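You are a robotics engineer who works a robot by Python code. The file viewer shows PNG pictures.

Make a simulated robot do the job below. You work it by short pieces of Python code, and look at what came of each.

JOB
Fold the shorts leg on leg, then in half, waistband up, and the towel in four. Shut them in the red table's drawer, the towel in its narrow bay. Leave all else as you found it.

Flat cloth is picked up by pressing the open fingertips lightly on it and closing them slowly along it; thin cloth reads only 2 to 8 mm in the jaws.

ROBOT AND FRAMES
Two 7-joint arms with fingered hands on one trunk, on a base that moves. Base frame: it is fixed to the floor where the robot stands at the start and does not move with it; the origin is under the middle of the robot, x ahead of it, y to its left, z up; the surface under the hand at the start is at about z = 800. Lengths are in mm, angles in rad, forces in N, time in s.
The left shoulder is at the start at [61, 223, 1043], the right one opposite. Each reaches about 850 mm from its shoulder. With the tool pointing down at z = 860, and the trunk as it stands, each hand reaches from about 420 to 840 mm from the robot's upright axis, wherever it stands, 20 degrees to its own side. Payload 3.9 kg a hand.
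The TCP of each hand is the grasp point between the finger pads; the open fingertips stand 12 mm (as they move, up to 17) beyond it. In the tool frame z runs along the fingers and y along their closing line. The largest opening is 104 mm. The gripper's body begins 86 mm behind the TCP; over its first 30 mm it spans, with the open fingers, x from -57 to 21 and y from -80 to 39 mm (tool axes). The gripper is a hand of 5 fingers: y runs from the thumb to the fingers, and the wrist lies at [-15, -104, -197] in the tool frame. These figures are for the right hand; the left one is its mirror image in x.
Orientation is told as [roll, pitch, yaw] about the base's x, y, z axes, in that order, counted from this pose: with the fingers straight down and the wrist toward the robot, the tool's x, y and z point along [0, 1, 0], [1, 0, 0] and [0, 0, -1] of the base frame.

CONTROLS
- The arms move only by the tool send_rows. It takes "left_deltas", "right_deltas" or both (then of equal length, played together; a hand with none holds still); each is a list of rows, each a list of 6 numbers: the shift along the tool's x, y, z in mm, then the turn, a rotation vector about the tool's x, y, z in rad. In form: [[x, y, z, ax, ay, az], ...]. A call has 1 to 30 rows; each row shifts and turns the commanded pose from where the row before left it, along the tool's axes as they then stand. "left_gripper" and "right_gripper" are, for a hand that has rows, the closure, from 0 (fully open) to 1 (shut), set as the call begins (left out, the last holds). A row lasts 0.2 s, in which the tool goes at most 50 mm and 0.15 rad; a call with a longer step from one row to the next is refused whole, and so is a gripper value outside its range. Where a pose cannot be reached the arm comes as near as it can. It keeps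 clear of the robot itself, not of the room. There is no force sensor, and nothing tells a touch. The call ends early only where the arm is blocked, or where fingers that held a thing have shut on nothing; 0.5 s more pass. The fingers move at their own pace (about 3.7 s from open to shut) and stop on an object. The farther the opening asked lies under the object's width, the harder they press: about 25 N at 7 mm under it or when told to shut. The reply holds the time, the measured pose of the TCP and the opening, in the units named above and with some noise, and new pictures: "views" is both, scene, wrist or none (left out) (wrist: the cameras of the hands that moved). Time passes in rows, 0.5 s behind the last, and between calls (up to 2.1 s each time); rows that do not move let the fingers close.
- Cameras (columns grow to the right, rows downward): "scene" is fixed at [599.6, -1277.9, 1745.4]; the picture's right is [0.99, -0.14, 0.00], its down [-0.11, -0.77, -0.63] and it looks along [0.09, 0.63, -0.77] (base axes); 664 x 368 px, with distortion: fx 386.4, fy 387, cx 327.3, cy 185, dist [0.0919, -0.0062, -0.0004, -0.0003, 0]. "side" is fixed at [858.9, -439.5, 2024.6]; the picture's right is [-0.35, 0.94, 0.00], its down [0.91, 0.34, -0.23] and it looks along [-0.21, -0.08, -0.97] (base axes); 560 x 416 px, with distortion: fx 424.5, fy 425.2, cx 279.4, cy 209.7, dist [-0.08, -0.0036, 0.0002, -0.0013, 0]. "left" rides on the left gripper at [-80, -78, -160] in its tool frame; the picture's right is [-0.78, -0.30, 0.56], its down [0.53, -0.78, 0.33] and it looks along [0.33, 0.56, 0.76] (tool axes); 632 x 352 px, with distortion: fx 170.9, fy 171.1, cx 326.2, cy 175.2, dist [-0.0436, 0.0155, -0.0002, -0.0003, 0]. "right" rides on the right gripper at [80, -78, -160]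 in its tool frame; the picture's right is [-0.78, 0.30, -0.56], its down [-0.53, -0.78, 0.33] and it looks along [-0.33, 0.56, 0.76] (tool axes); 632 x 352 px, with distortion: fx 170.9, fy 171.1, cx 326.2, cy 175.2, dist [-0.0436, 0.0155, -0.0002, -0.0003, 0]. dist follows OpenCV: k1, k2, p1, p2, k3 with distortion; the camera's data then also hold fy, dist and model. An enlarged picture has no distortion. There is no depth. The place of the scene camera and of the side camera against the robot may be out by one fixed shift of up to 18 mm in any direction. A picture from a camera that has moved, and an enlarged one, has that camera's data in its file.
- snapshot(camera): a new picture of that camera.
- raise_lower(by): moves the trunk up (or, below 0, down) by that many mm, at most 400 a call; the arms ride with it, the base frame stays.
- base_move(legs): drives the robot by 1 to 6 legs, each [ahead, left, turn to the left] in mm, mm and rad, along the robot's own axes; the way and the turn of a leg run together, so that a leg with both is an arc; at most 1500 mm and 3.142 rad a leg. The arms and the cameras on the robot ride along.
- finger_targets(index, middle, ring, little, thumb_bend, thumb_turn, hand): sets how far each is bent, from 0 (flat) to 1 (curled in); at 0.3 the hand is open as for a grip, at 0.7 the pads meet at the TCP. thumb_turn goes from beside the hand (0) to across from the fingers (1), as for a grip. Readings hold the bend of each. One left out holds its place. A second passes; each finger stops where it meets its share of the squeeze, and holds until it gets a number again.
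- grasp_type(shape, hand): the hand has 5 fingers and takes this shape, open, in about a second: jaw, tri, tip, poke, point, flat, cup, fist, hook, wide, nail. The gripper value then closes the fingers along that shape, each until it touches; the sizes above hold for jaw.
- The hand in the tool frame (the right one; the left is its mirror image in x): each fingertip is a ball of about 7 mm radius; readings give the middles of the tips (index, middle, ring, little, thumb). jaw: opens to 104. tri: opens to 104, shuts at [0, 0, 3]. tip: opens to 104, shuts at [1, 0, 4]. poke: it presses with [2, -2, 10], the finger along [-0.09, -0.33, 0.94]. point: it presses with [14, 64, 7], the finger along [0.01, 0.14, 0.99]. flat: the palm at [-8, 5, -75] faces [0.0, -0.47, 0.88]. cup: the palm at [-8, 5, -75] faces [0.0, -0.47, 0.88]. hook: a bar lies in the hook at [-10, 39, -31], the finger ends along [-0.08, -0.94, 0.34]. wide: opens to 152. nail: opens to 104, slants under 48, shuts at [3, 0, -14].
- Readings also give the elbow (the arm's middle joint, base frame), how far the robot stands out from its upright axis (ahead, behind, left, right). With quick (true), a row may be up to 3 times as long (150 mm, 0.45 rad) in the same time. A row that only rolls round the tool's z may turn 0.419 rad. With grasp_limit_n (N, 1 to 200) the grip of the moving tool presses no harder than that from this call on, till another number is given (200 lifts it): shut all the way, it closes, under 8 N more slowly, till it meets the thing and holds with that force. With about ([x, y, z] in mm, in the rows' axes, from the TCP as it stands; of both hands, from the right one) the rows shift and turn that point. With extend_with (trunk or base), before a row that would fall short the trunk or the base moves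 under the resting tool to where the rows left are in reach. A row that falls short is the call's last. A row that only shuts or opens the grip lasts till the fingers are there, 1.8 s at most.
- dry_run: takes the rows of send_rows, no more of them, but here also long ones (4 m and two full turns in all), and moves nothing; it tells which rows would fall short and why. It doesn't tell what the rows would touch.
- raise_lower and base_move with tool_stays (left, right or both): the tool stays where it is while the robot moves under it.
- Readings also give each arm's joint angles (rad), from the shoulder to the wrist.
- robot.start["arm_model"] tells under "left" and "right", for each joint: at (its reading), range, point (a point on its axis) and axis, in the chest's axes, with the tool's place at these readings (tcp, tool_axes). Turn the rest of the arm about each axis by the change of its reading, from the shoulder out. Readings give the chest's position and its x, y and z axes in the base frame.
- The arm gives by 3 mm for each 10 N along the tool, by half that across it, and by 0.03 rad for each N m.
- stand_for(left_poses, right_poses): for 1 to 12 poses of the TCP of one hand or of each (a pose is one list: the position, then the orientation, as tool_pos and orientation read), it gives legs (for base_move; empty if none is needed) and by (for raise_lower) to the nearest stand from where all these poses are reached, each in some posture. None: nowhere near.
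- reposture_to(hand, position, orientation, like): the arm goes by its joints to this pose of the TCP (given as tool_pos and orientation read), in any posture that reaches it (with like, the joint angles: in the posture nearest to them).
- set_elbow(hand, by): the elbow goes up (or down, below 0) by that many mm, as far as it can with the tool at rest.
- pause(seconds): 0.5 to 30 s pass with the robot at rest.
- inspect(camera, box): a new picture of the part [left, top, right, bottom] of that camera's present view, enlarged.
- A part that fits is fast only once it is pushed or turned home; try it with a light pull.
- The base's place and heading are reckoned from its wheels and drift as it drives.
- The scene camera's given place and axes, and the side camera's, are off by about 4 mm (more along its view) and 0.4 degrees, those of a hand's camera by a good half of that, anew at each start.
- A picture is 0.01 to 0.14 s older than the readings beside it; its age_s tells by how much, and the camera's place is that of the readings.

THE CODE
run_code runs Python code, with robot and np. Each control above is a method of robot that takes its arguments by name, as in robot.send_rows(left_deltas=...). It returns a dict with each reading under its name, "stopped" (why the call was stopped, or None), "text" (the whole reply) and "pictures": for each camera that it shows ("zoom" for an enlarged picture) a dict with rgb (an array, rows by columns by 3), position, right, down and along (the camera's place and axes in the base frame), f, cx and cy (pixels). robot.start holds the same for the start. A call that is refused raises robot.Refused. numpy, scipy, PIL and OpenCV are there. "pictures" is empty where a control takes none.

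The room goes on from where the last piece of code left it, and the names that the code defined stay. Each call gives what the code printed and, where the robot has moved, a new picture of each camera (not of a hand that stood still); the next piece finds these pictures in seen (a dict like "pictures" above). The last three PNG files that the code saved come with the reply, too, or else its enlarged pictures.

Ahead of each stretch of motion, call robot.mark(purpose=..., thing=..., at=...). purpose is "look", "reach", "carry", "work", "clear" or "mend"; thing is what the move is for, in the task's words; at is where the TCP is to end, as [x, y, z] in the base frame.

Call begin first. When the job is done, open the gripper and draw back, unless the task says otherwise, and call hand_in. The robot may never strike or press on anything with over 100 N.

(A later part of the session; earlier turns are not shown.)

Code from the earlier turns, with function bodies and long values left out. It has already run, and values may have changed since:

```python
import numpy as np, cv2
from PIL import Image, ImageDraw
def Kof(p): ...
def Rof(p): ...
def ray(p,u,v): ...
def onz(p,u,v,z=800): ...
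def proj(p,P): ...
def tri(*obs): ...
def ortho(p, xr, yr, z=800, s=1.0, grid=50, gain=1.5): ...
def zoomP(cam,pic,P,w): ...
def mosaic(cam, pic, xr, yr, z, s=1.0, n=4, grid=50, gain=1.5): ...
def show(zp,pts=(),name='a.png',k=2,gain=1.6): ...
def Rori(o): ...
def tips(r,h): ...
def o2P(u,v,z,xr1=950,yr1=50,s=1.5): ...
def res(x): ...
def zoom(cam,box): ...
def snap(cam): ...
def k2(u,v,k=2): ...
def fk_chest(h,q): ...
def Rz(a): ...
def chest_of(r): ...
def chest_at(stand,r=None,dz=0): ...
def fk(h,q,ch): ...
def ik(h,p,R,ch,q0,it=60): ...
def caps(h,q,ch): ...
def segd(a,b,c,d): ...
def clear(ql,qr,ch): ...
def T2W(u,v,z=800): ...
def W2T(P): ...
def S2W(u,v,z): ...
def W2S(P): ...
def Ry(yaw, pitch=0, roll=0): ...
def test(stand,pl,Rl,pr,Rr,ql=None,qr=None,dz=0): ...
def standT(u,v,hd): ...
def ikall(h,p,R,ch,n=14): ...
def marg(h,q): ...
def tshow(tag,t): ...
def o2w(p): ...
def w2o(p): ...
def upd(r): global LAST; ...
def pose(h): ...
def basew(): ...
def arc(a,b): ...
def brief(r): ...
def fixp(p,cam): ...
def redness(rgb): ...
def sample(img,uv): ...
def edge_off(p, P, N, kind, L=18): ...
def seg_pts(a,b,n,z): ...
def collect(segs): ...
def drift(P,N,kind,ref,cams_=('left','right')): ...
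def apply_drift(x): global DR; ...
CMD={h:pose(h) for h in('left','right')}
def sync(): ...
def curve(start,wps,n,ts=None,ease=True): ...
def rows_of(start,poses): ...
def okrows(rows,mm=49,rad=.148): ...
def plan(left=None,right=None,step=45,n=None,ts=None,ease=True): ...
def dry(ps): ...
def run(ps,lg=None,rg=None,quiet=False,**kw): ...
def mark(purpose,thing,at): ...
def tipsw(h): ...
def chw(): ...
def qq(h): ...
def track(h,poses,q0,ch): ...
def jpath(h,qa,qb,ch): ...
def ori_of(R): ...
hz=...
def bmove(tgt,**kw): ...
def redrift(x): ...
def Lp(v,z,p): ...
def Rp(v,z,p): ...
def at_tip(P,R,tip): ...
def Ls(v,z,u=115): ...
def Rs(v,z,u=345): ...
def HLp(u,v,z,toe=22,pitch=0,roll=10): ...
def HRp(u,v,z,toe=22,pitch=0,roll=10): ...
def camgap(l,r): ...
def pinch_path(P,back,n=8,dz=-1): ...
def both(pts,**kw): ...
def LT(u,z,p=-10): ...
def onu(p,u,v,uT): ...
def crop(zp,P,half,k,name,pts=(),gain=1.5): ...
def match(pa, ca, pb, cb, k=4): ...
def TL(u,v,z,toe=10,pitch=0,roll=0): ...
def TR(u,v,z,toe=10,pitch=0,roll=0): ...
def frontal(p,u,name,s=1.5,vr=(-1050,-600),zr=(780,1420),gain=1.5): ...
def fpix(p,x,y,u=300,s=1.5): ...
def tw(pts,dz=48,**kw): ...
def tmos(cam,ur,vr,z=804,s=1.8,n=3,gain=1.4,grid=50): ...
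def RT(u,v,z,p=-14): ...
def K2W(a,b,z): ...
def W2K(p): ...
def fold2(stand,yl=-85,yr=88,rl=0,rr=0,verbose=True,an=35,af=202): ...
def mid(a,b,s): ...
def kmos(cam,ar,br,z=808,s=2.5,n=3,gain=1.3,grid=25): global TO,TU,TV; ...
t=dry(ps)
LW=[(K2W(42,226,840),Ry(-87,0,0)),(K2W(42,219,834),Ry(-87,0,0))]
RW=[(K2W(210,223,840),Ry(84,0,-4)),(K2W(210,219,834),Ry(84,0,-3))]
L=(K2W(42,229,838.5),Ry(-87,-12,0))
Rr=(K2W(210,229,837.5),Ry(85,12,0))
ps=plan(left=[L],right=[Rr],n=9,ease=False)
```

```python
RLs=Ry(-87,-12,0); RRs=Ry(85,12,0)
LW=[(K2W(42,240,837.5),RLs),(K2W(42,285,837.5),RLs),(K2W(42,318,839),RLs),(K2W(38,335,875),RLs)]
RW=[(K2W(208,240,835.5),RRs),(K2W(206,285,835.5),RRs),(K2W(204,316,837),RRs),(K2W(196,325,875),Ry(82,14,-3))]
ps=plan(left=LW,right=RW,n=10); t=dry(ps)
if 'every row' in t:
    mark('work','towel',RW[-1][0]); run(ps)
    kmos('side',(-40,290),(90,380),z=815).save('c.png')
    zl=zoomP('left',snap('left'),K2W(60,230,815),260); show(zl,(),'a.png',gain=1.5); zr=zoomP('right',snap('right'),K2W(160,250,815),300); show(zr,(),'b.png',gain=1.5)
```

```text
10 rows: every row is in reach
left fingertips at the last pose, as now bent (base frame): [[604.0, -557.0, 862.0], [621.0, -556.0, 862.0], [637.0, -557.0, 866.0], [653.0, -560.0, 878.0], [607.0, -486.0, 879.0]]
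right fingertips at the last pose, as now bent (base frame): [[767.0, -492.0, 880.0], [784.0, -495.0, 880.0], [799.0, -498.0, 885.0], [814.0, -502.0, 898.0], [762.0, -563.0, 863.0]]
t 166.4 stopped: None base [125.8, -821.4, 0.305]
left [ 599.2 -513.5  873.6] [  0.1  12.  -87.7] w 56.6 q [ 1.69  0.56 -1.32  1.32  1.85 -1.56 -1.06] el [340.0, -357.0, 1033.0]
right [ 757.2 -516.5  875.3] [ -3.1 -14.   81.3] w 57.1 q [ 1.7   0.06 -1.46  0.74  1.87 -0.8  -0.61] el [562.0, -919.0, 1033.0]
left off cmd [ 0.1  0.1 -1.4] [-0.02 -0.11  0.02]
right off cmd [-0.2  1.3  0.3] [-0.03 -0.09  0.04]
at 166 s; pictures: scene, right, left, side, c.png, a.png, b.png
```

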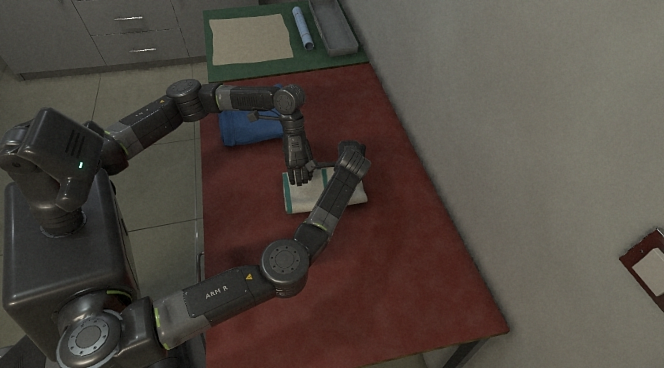

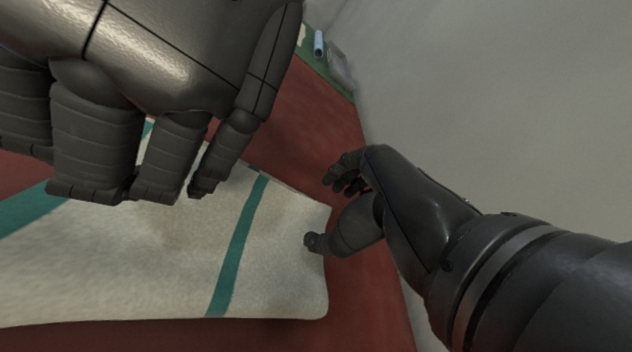

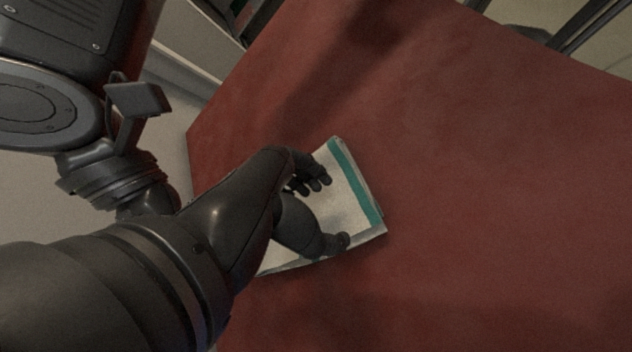

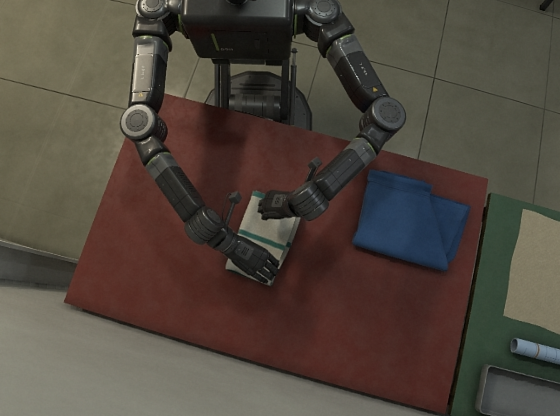

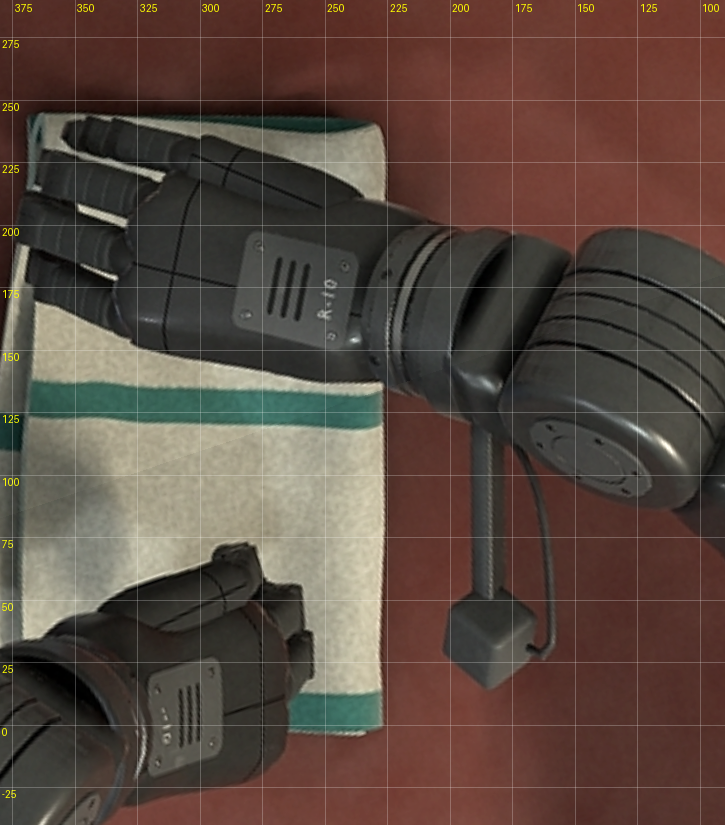

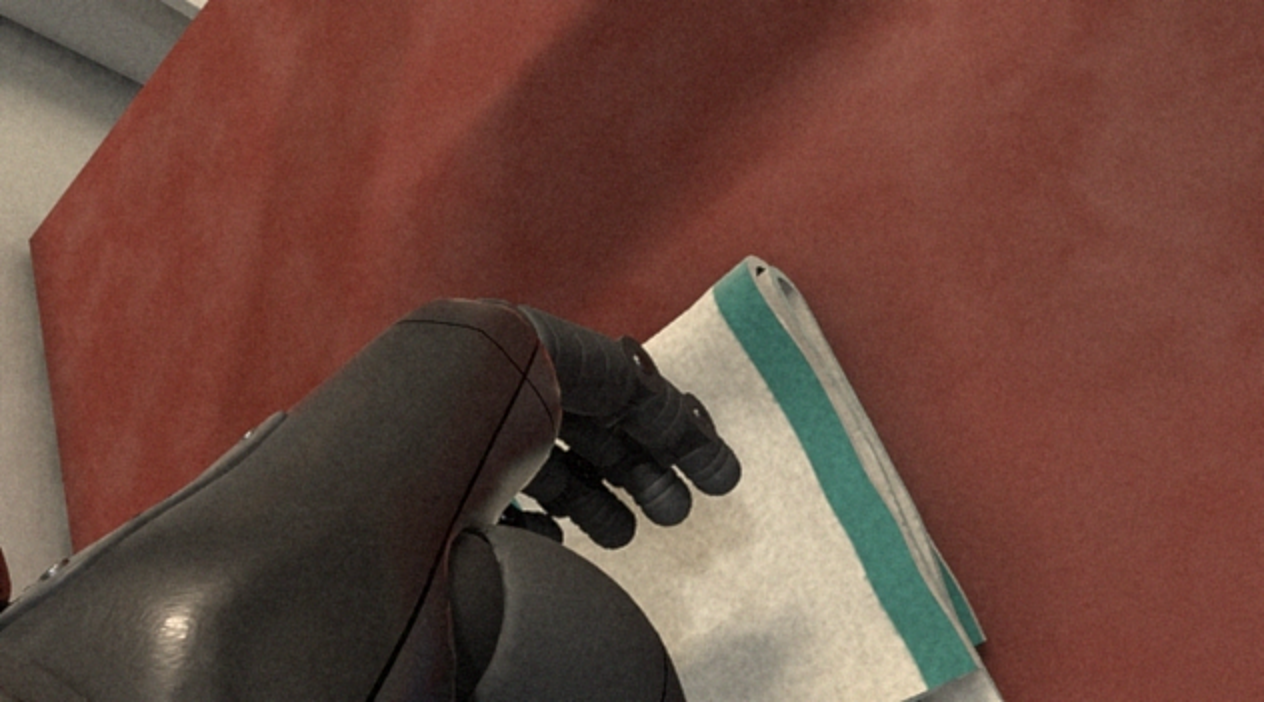

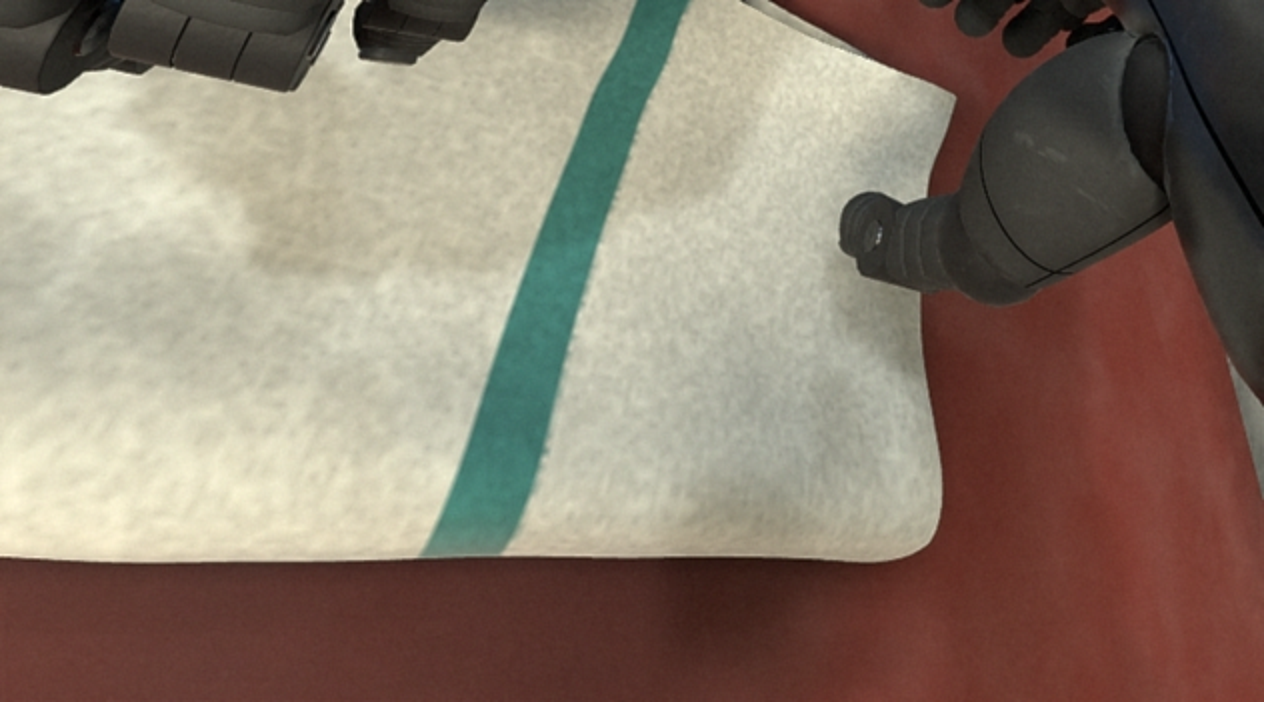

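```python
a=tmos('side',(-1500,200),(-1600,500),z=0,s=0.35,n=1.01,grid=200); b=tmos('scene',(-1500,200),(-1600,500),z=0,s=0.35,n=1.01,grid=200)
I=Image.new('RGB',(a.width*2,a.height)); I.paste(a,(0,0)); I.paste(b,(a.width,0)); I.save('a.png')
zl=zoomP('left',snap('left'),K2W(5,310,810),140); show(zl,[K2W(0,b,801) for b in(230,265,300,340,380)],'b.png',gain=1.5)
zs=zoomP('scene',snap('scene'),T2W(-30,-767,725),130); show(zs,[T2W(-31.5,v,725) for v in(-701,-767,-833)],'c.png',gain=1.8)
```

```text
at 166 s; pictures: a.png, b.png, c.png
```

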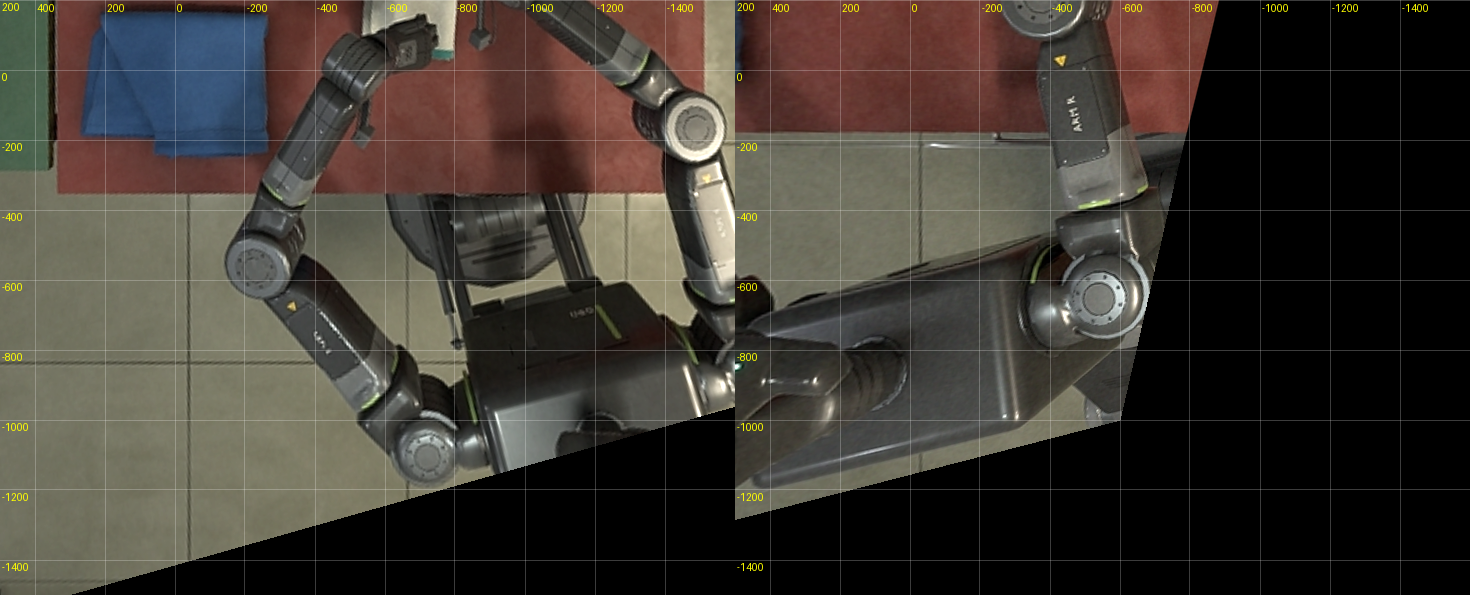

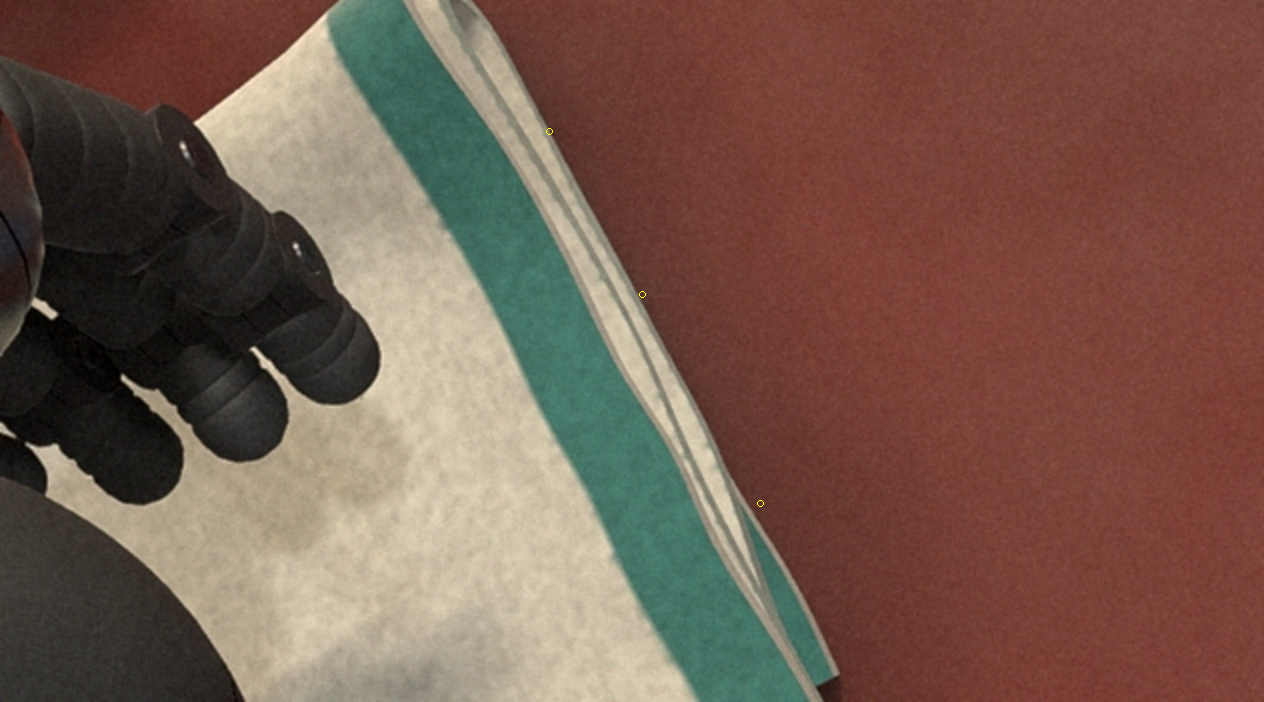

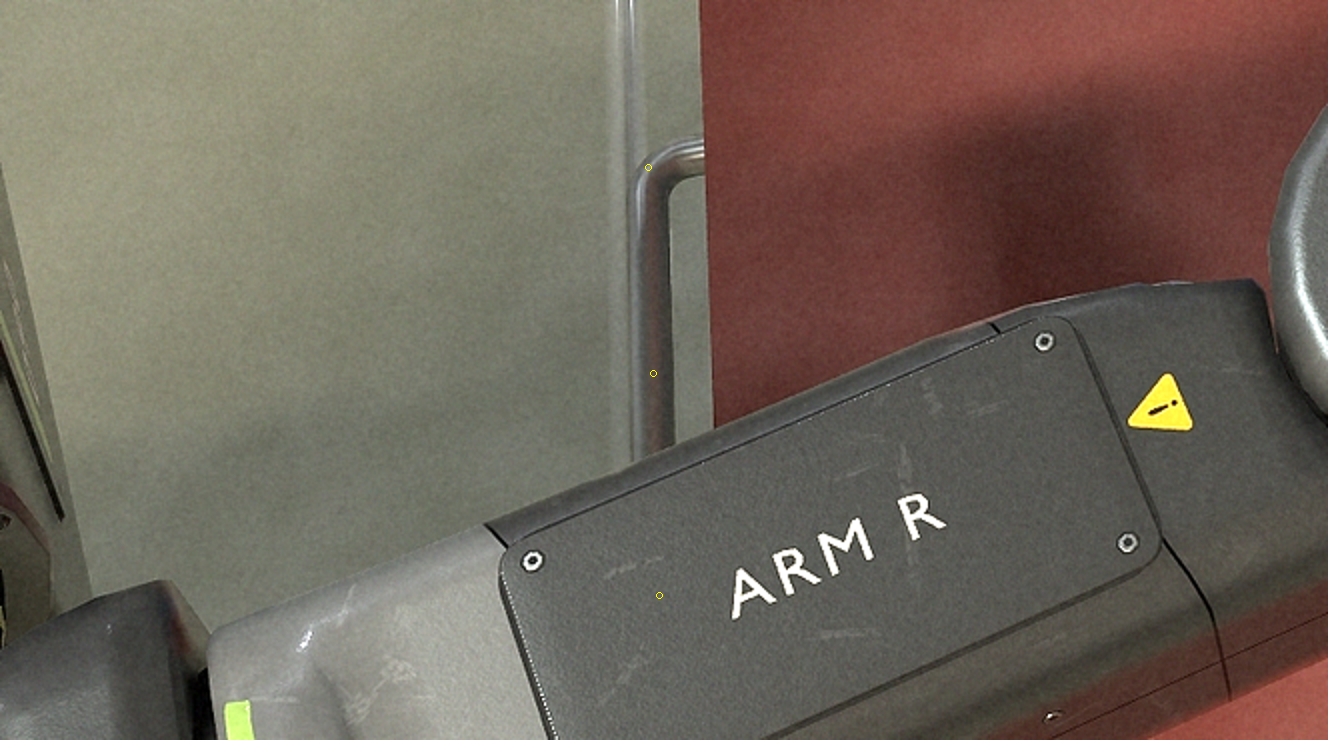

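```python
def rel(ah,lf,z,yaw=0,pitch=0,roll=0,b=None):
    b=basew() if b is None else b; p=Rz(b[2])@np.array([ah,lf,0.])+[b[0],b[1],z]; return (p,Ry(np.degrees(b[2])+yaw,pitch,roll))
Image.fromarray(robot.start['pictures']['side']['rgb']).save('c.png')
RLt=Ry(2,10,0)
L=(K2W(29,300,858),RLt); Rr=rel(590,-120,890,0,48)
lm=mid(CMD['left'],L,.35); lm[0][2]=880; rm=mid(CMD['right'],Rr,.5); rm[0][2]=905
ps=plan(left=[lm,L],right=[rm,Rr],ts=[.45,1]); t=dry(ps)
print(min(camgap(a,b) for a,b in zip(ps['left'],ps['right'])))
if 'every row' in t:
    mark('reach','towel',L[0]); run(ps,lg=.36,rg=.58)
    zl=hz('left',170,'a.png',gain=1.5,pts=[K2W(0,b,801) for b in(230,265,300,340,380)])
    kmos('side',(-40,290),(190,420),z=815).save('b.png')
```

```text
16 rows: every row is in reach
left fingertips at the last pose, as now bent (base frame): [[636.0, -563.0, 859.0], [637.0, -546.0, 859.0], [636.0, -530.0, 863.0], [635.0, -514.0, 875.0], [565.0, -559.0, 848.0]]
right fingertips at the last pose, as now bent (base frame): [[749.0, -744.0, 914.0], [754.0, -760.0, 913.0], [757.0, -777.0, 917.0], [754.0, -794.0, 926.0], [704.0, -764.0, 861.0]]
119.0
t 170.7 stopped: None base [125.8, -821.4, 0.305]
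left [ 591.3 -548.   857.3] [-0.2 -9.8  1.3] w 65.5 q [ 1.56  0.8  -1.38  2.09  0.78 -1.24  1.07] el [273.0, -311.0, 1004.0]
right [ 718.3 -746.3  889.7] [  0.1 -48.   17.8] w 44.2 q [ 1.35  0.73 -1.47  2.13 -0.25 -1.38  1.54] el [538.0, -1141.0, 948.0]
left off cmd [-0.2  0.9 -0.7] [-0.23  0.19  0.04]
right off cmd [ 0.5  1.5 -0.3] [0.08 0.01 0.43]
at 171 s; pictures: scene, right, left, side, c.png, a.png, b.png
```

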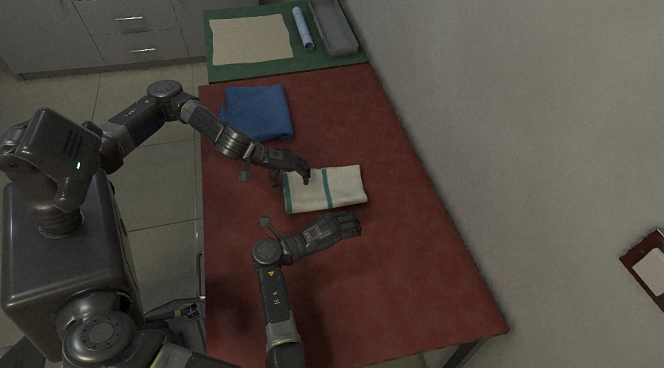

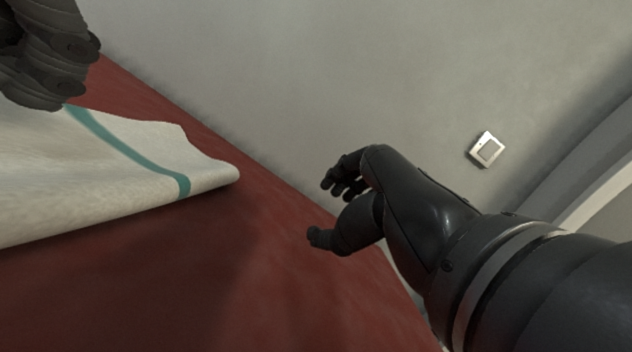

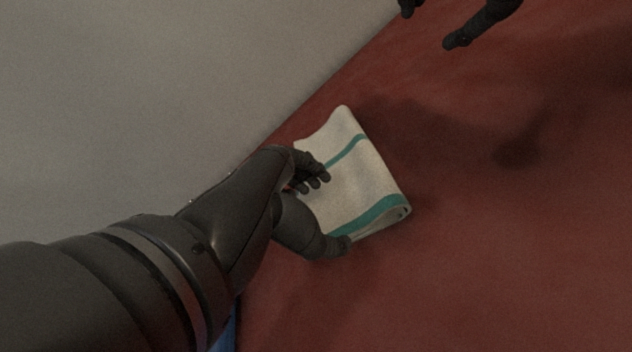

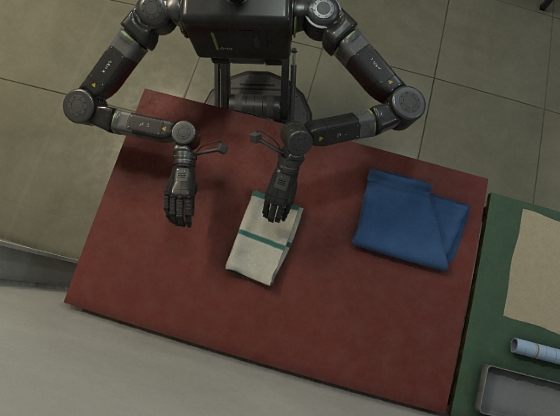

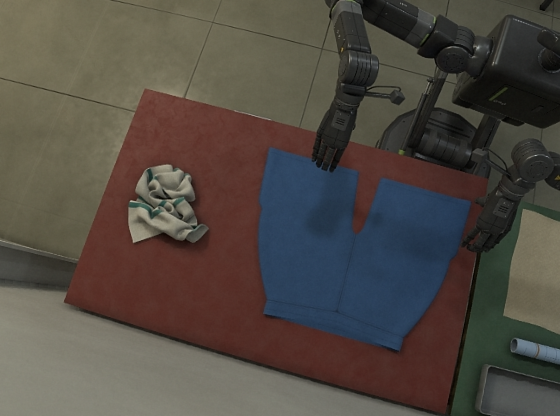

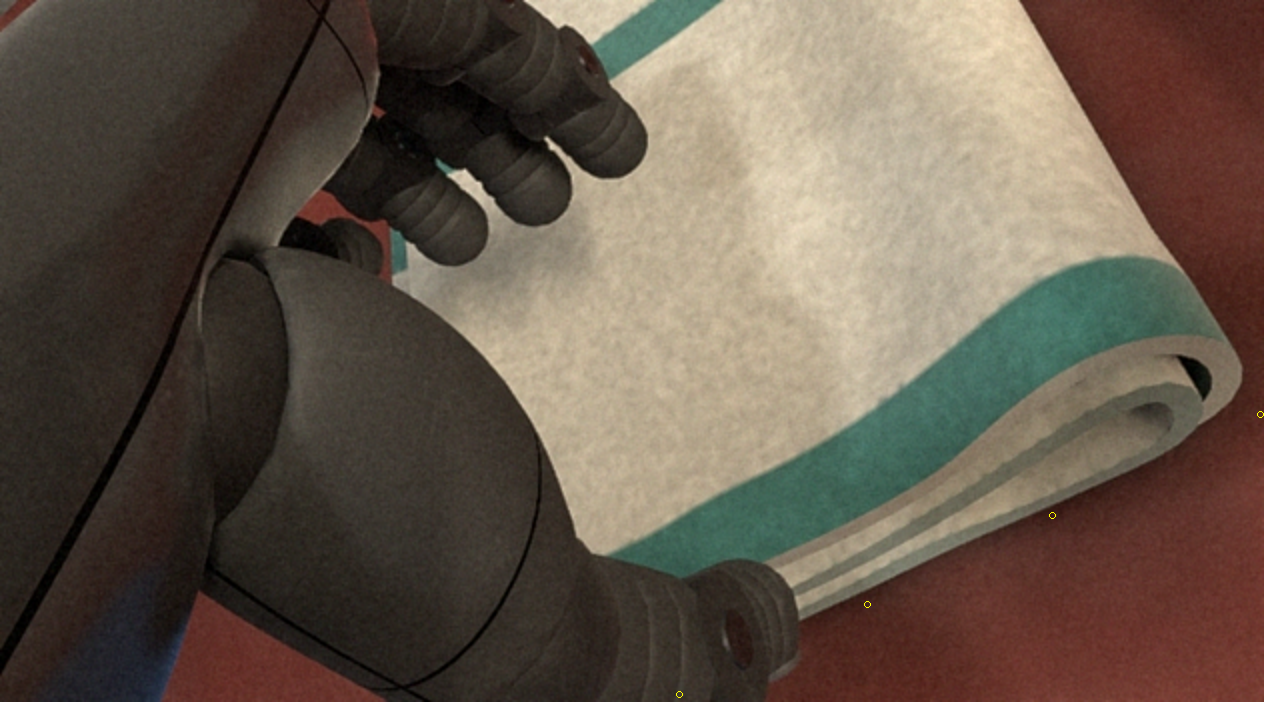

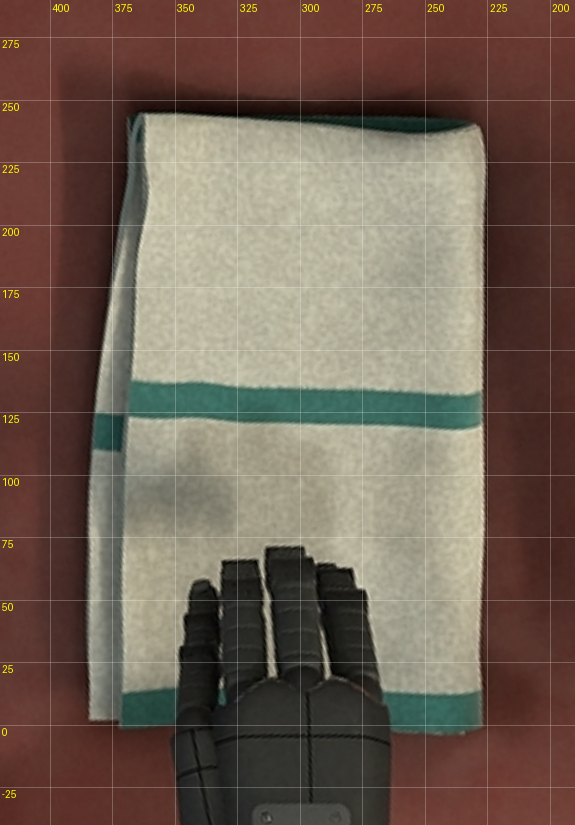

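```python
def scoop(Pf,yaw,roll,p0,dh,z,adv,g0=80,n=13,pmax=28,zend=None):
    out=[]
    for i in range(n):
        g=max(22,g0-5.6*(i+1.3)); p=min(pmax,max(p0,np.degrees(np.arcsin(min(1,dh/g)))))
        s=min(1,(i+1)/(n-2)); out.append((Pf(adv*s,z+(0 if zend is None else (zend-z)*s)),Ry(yaw,p,roll)))
    return out
L=(K2W(31,309,816.5),Ry(2,11,0))
mark('reach','towel',L[0]); run(plan(left=[L],n=4))
print([W2K(p) for p in tipsw('left')])
ps={'left':scoop(lambda d,z:K2W(31+d,309,z),2,0,11,15,816.5,20,zend=815.5)}
print(okrows(rows_of(CMD['left'],ps['left']),45),min(camgap(a,CMD['right']) for a in ps['left']))
mark('work','towel',ps['left'][-1][0]); run(ps,lg=1)
print([W2K(p) for p in tipsw('left')])
L1=(K2W(60,309,875),Ry(2,26,0)); mark('carry','towel',L1[0]); run(plan(left=[L1],n=4))
zl=hz('left',200,'a.png',gain=1.5)
zr=zoomP('right',snap('right'),K2W(70,290,850),260); show(zr,(),'b.png',gain=1.5)
zs=zoomP('scene',snap('scene'),K2W(70,290,850),130); show(zs,(),'c.png',gain=1.5)
```

```text
t 171.8 stopped: None base [125.8, -821.4, 0.305]
left [ 592.5 -539.8  819.3] [  0.  -10.9   1.1] w 65.5 q [ 1.49  0.83 -1.43  2.08  0.67 -1.15  1.09] el [263.0, -308.0, 987.0]
right [ 717.7 -746.9  890.4] [  0.1 -48.   17.8] w 44.2 q [ 1.35  0.73 -1.46  2.13 -0.24 -1.38  1.54] el [538.0, -1141.0, 947.0]
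left off cmd [-0.6  0.   2.8] [-0.    0.11 -0.15]
[array([ 70.4, 303.3, 822.6]), array([ 71.1, 319.8, 822.3]), array([ 69.6, 336.2, 826.9]), array([ 67.1, 351. , 839. ]), array([ -9.9, 309.8, 807.8])]
True 111.0
t 174.9 stopped: None base [125.8, -821.4, 0.305]
left [ 612.9 -538.9  820.1] [  0.1 -28.3   1.1] w 3.8 q [ 1.31  0.86 -1.4   2.13  0.19 -1.02  1.27] el [240.0, -306.0, 950.0]
right [ 718.6 -746.6  889.8] [  0.1 -48.   17.8] w 44.2 q [ 1.35  0.73 -1.46  2.12 -0.24 -1.37  1.54] el [538.0, -1141.0, 947.0]
left off cmd [-0.2  0.2  4.6] [ 0.11 -0.3  -0.1 ]
[array([ 58. , 300.6, 817.8]), array([ 59.7, 320. , 819.3]), array([ 54.4, 336.1, 820.1]), array([ 47.3, 352.7, 830.8]), array([ 36.6, 309.3, 809.7])]
t 176.5 stopped: None base [125.8, -821.4, 0.305]
left [ 622.  -538.8  874.1] [ -0.3 -26.    1.1] w 0.0 q [ 1.47  0.85 -1.37  2.13  0.44 -1.08  1.18] el [256.0, -304.0, 984.0]
right [ 718.8 -746.4  890.1] [  0.1 -48.   17.8] w 44.2 q [ 1.35  0.73 -1.46  2.13 -0.24 -1.38  1.54] el [538.0, -1141.0, 947.0]
left off cmd [-0.1 -0.1 -0.9] [-0.26 -0.02 -0.28]
at 177 s; pictures: scene, left, side, a.png, b.png, c.png
```

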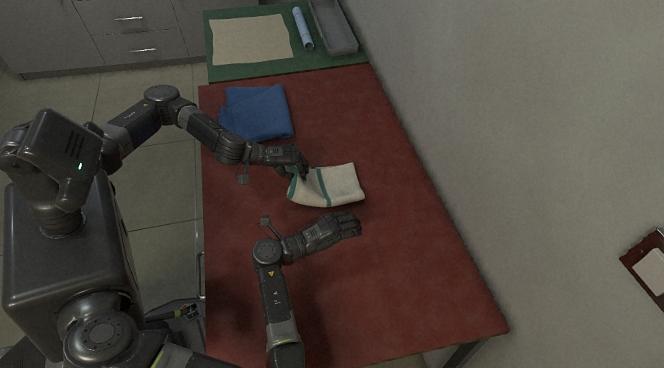

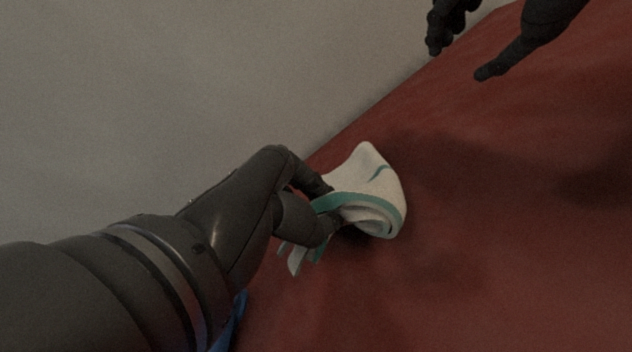

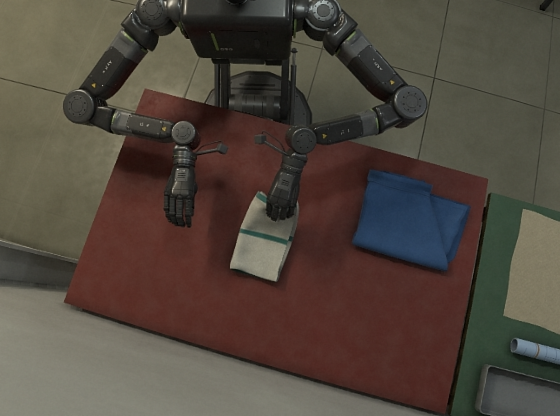

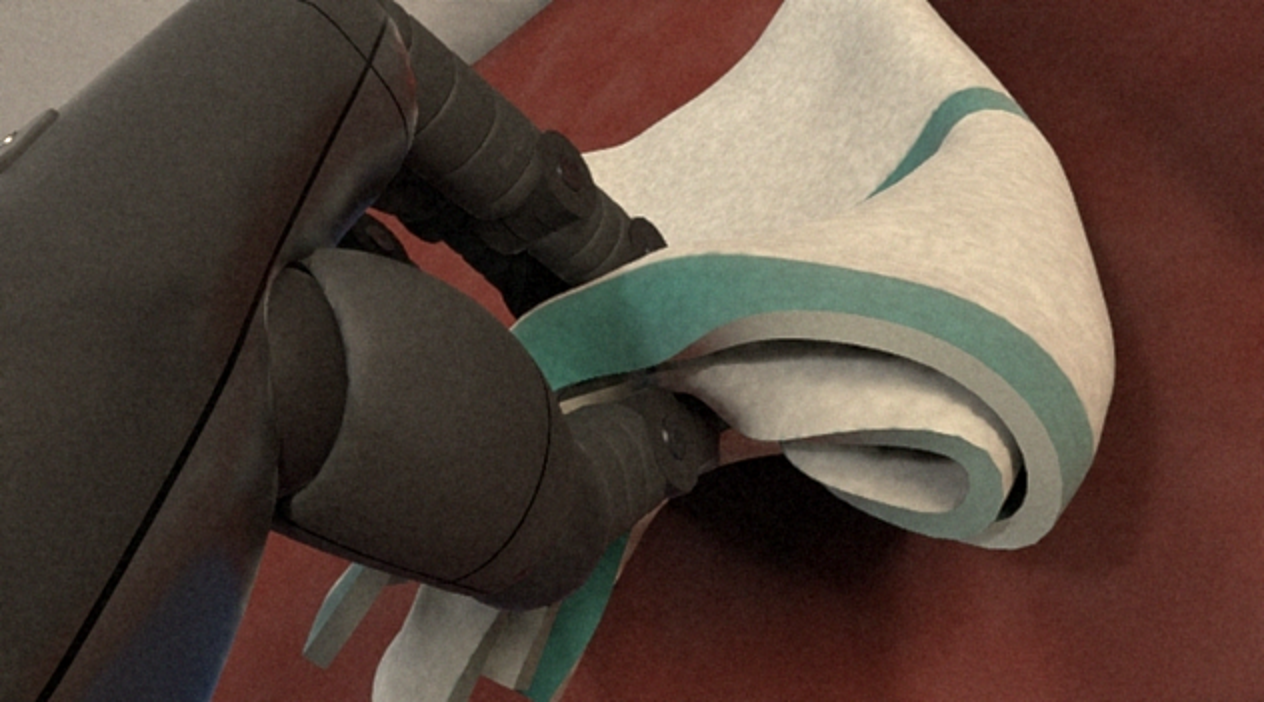

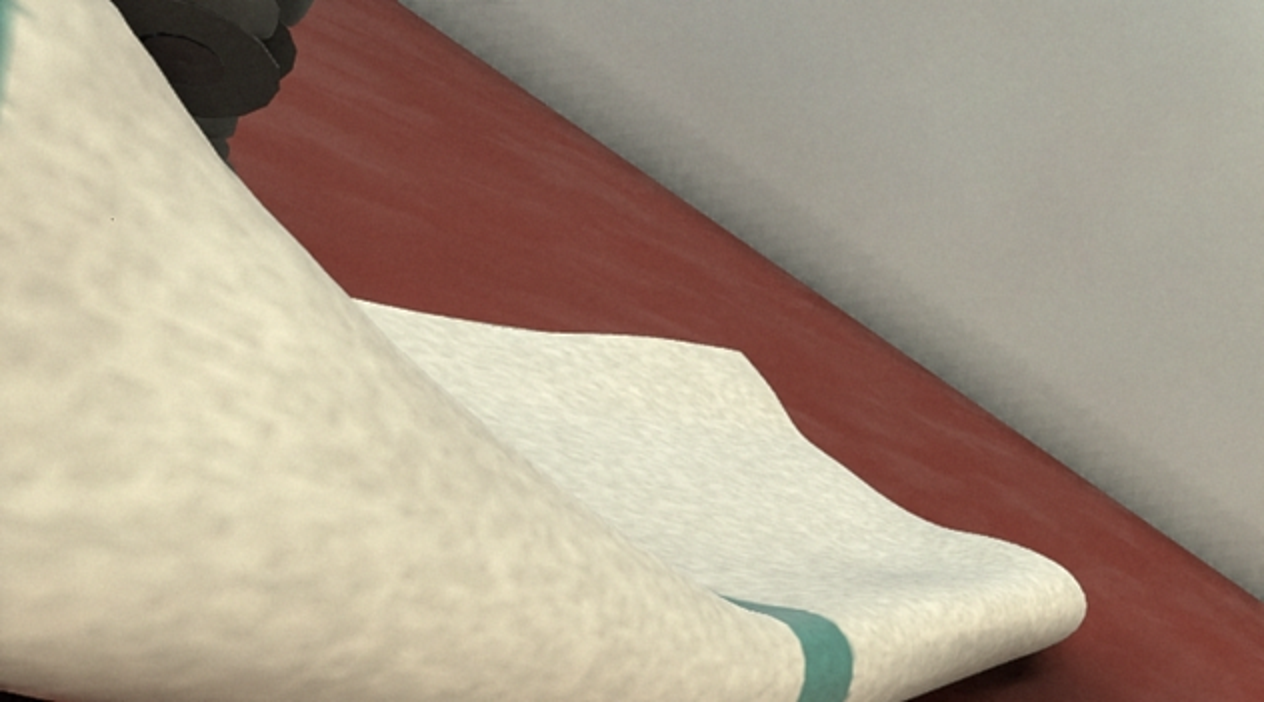

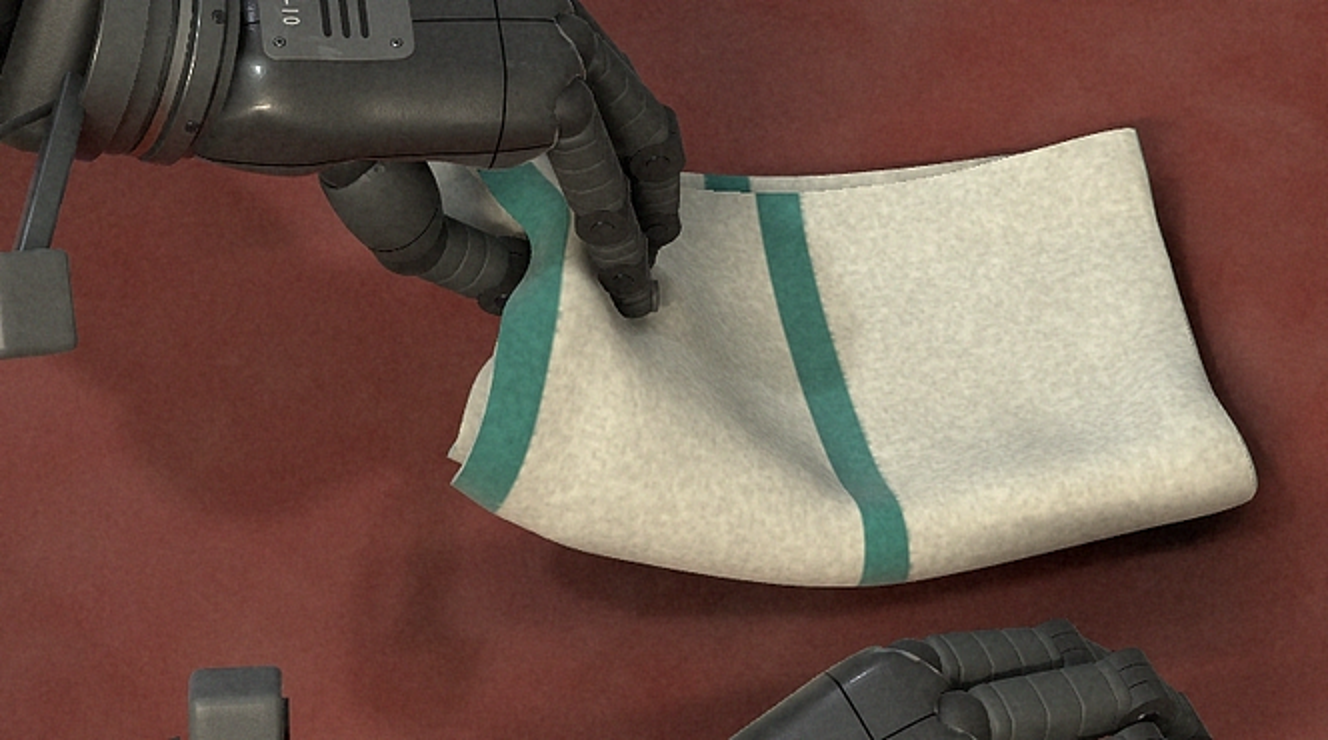

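```python
L2=rel(575,150,1030,0,25); print(W2K(L2[0]))
lm=(K2W(95,312,965),Ry(5,25,0))
ps=plan(left=[lm,L2],n=8); t=dry(ps)
if 'every row' in t:
    mark('carry','towel',L2[0]); run(ps)
    zr=zoomP('right',snap('right'),L2[0]-[0,0,100],330); show(zr,(),'b.png',gain=1.5)
    zs=zoomP('scene',snap('scene'),L2[0]-[0,0,100],170); show(zs,(),'c.png',gain=1.5)
    zl=hz('left',240,'a.png',gain=1.5)
```

```text
[  58.6  351.8 1030. ]
8 rows: every row is in reach
left fingertips at the last pose, as now bent (base frame): [[638.0, -510.0, 1026.0], [634.0, -493.0, 1026.0], [621.0, -478.0, 1029.0], [613.0, -465.0, 1041.0], [617.0, -510.0, 1021.0]]
t 178.7 stopped: None base [125.8, -821.4, 0.305]
left [ 619.1 -495.7 1029. ] [ -0.2 -25.   17.7] w 0.0 q [ 1.82  0.77 -1.24  2.05  0.77 -1.5   1.18] el [283.0, -314.0, 1069.0]
right [ 718.8 -746.4  889.9] [  0.1 -48.   17.8] w 44.2 q [ 1.35  0.73 -1.46  2.13 -0.24 -1.38  1.54] el [538.0, -1141.0, 947.0]
left off cmd [-0.   0.3 -1. ] [-0.15 -0.03  0.16]
at 182 s; pictures: scene, left, side, b.png, c.png, a.png
```

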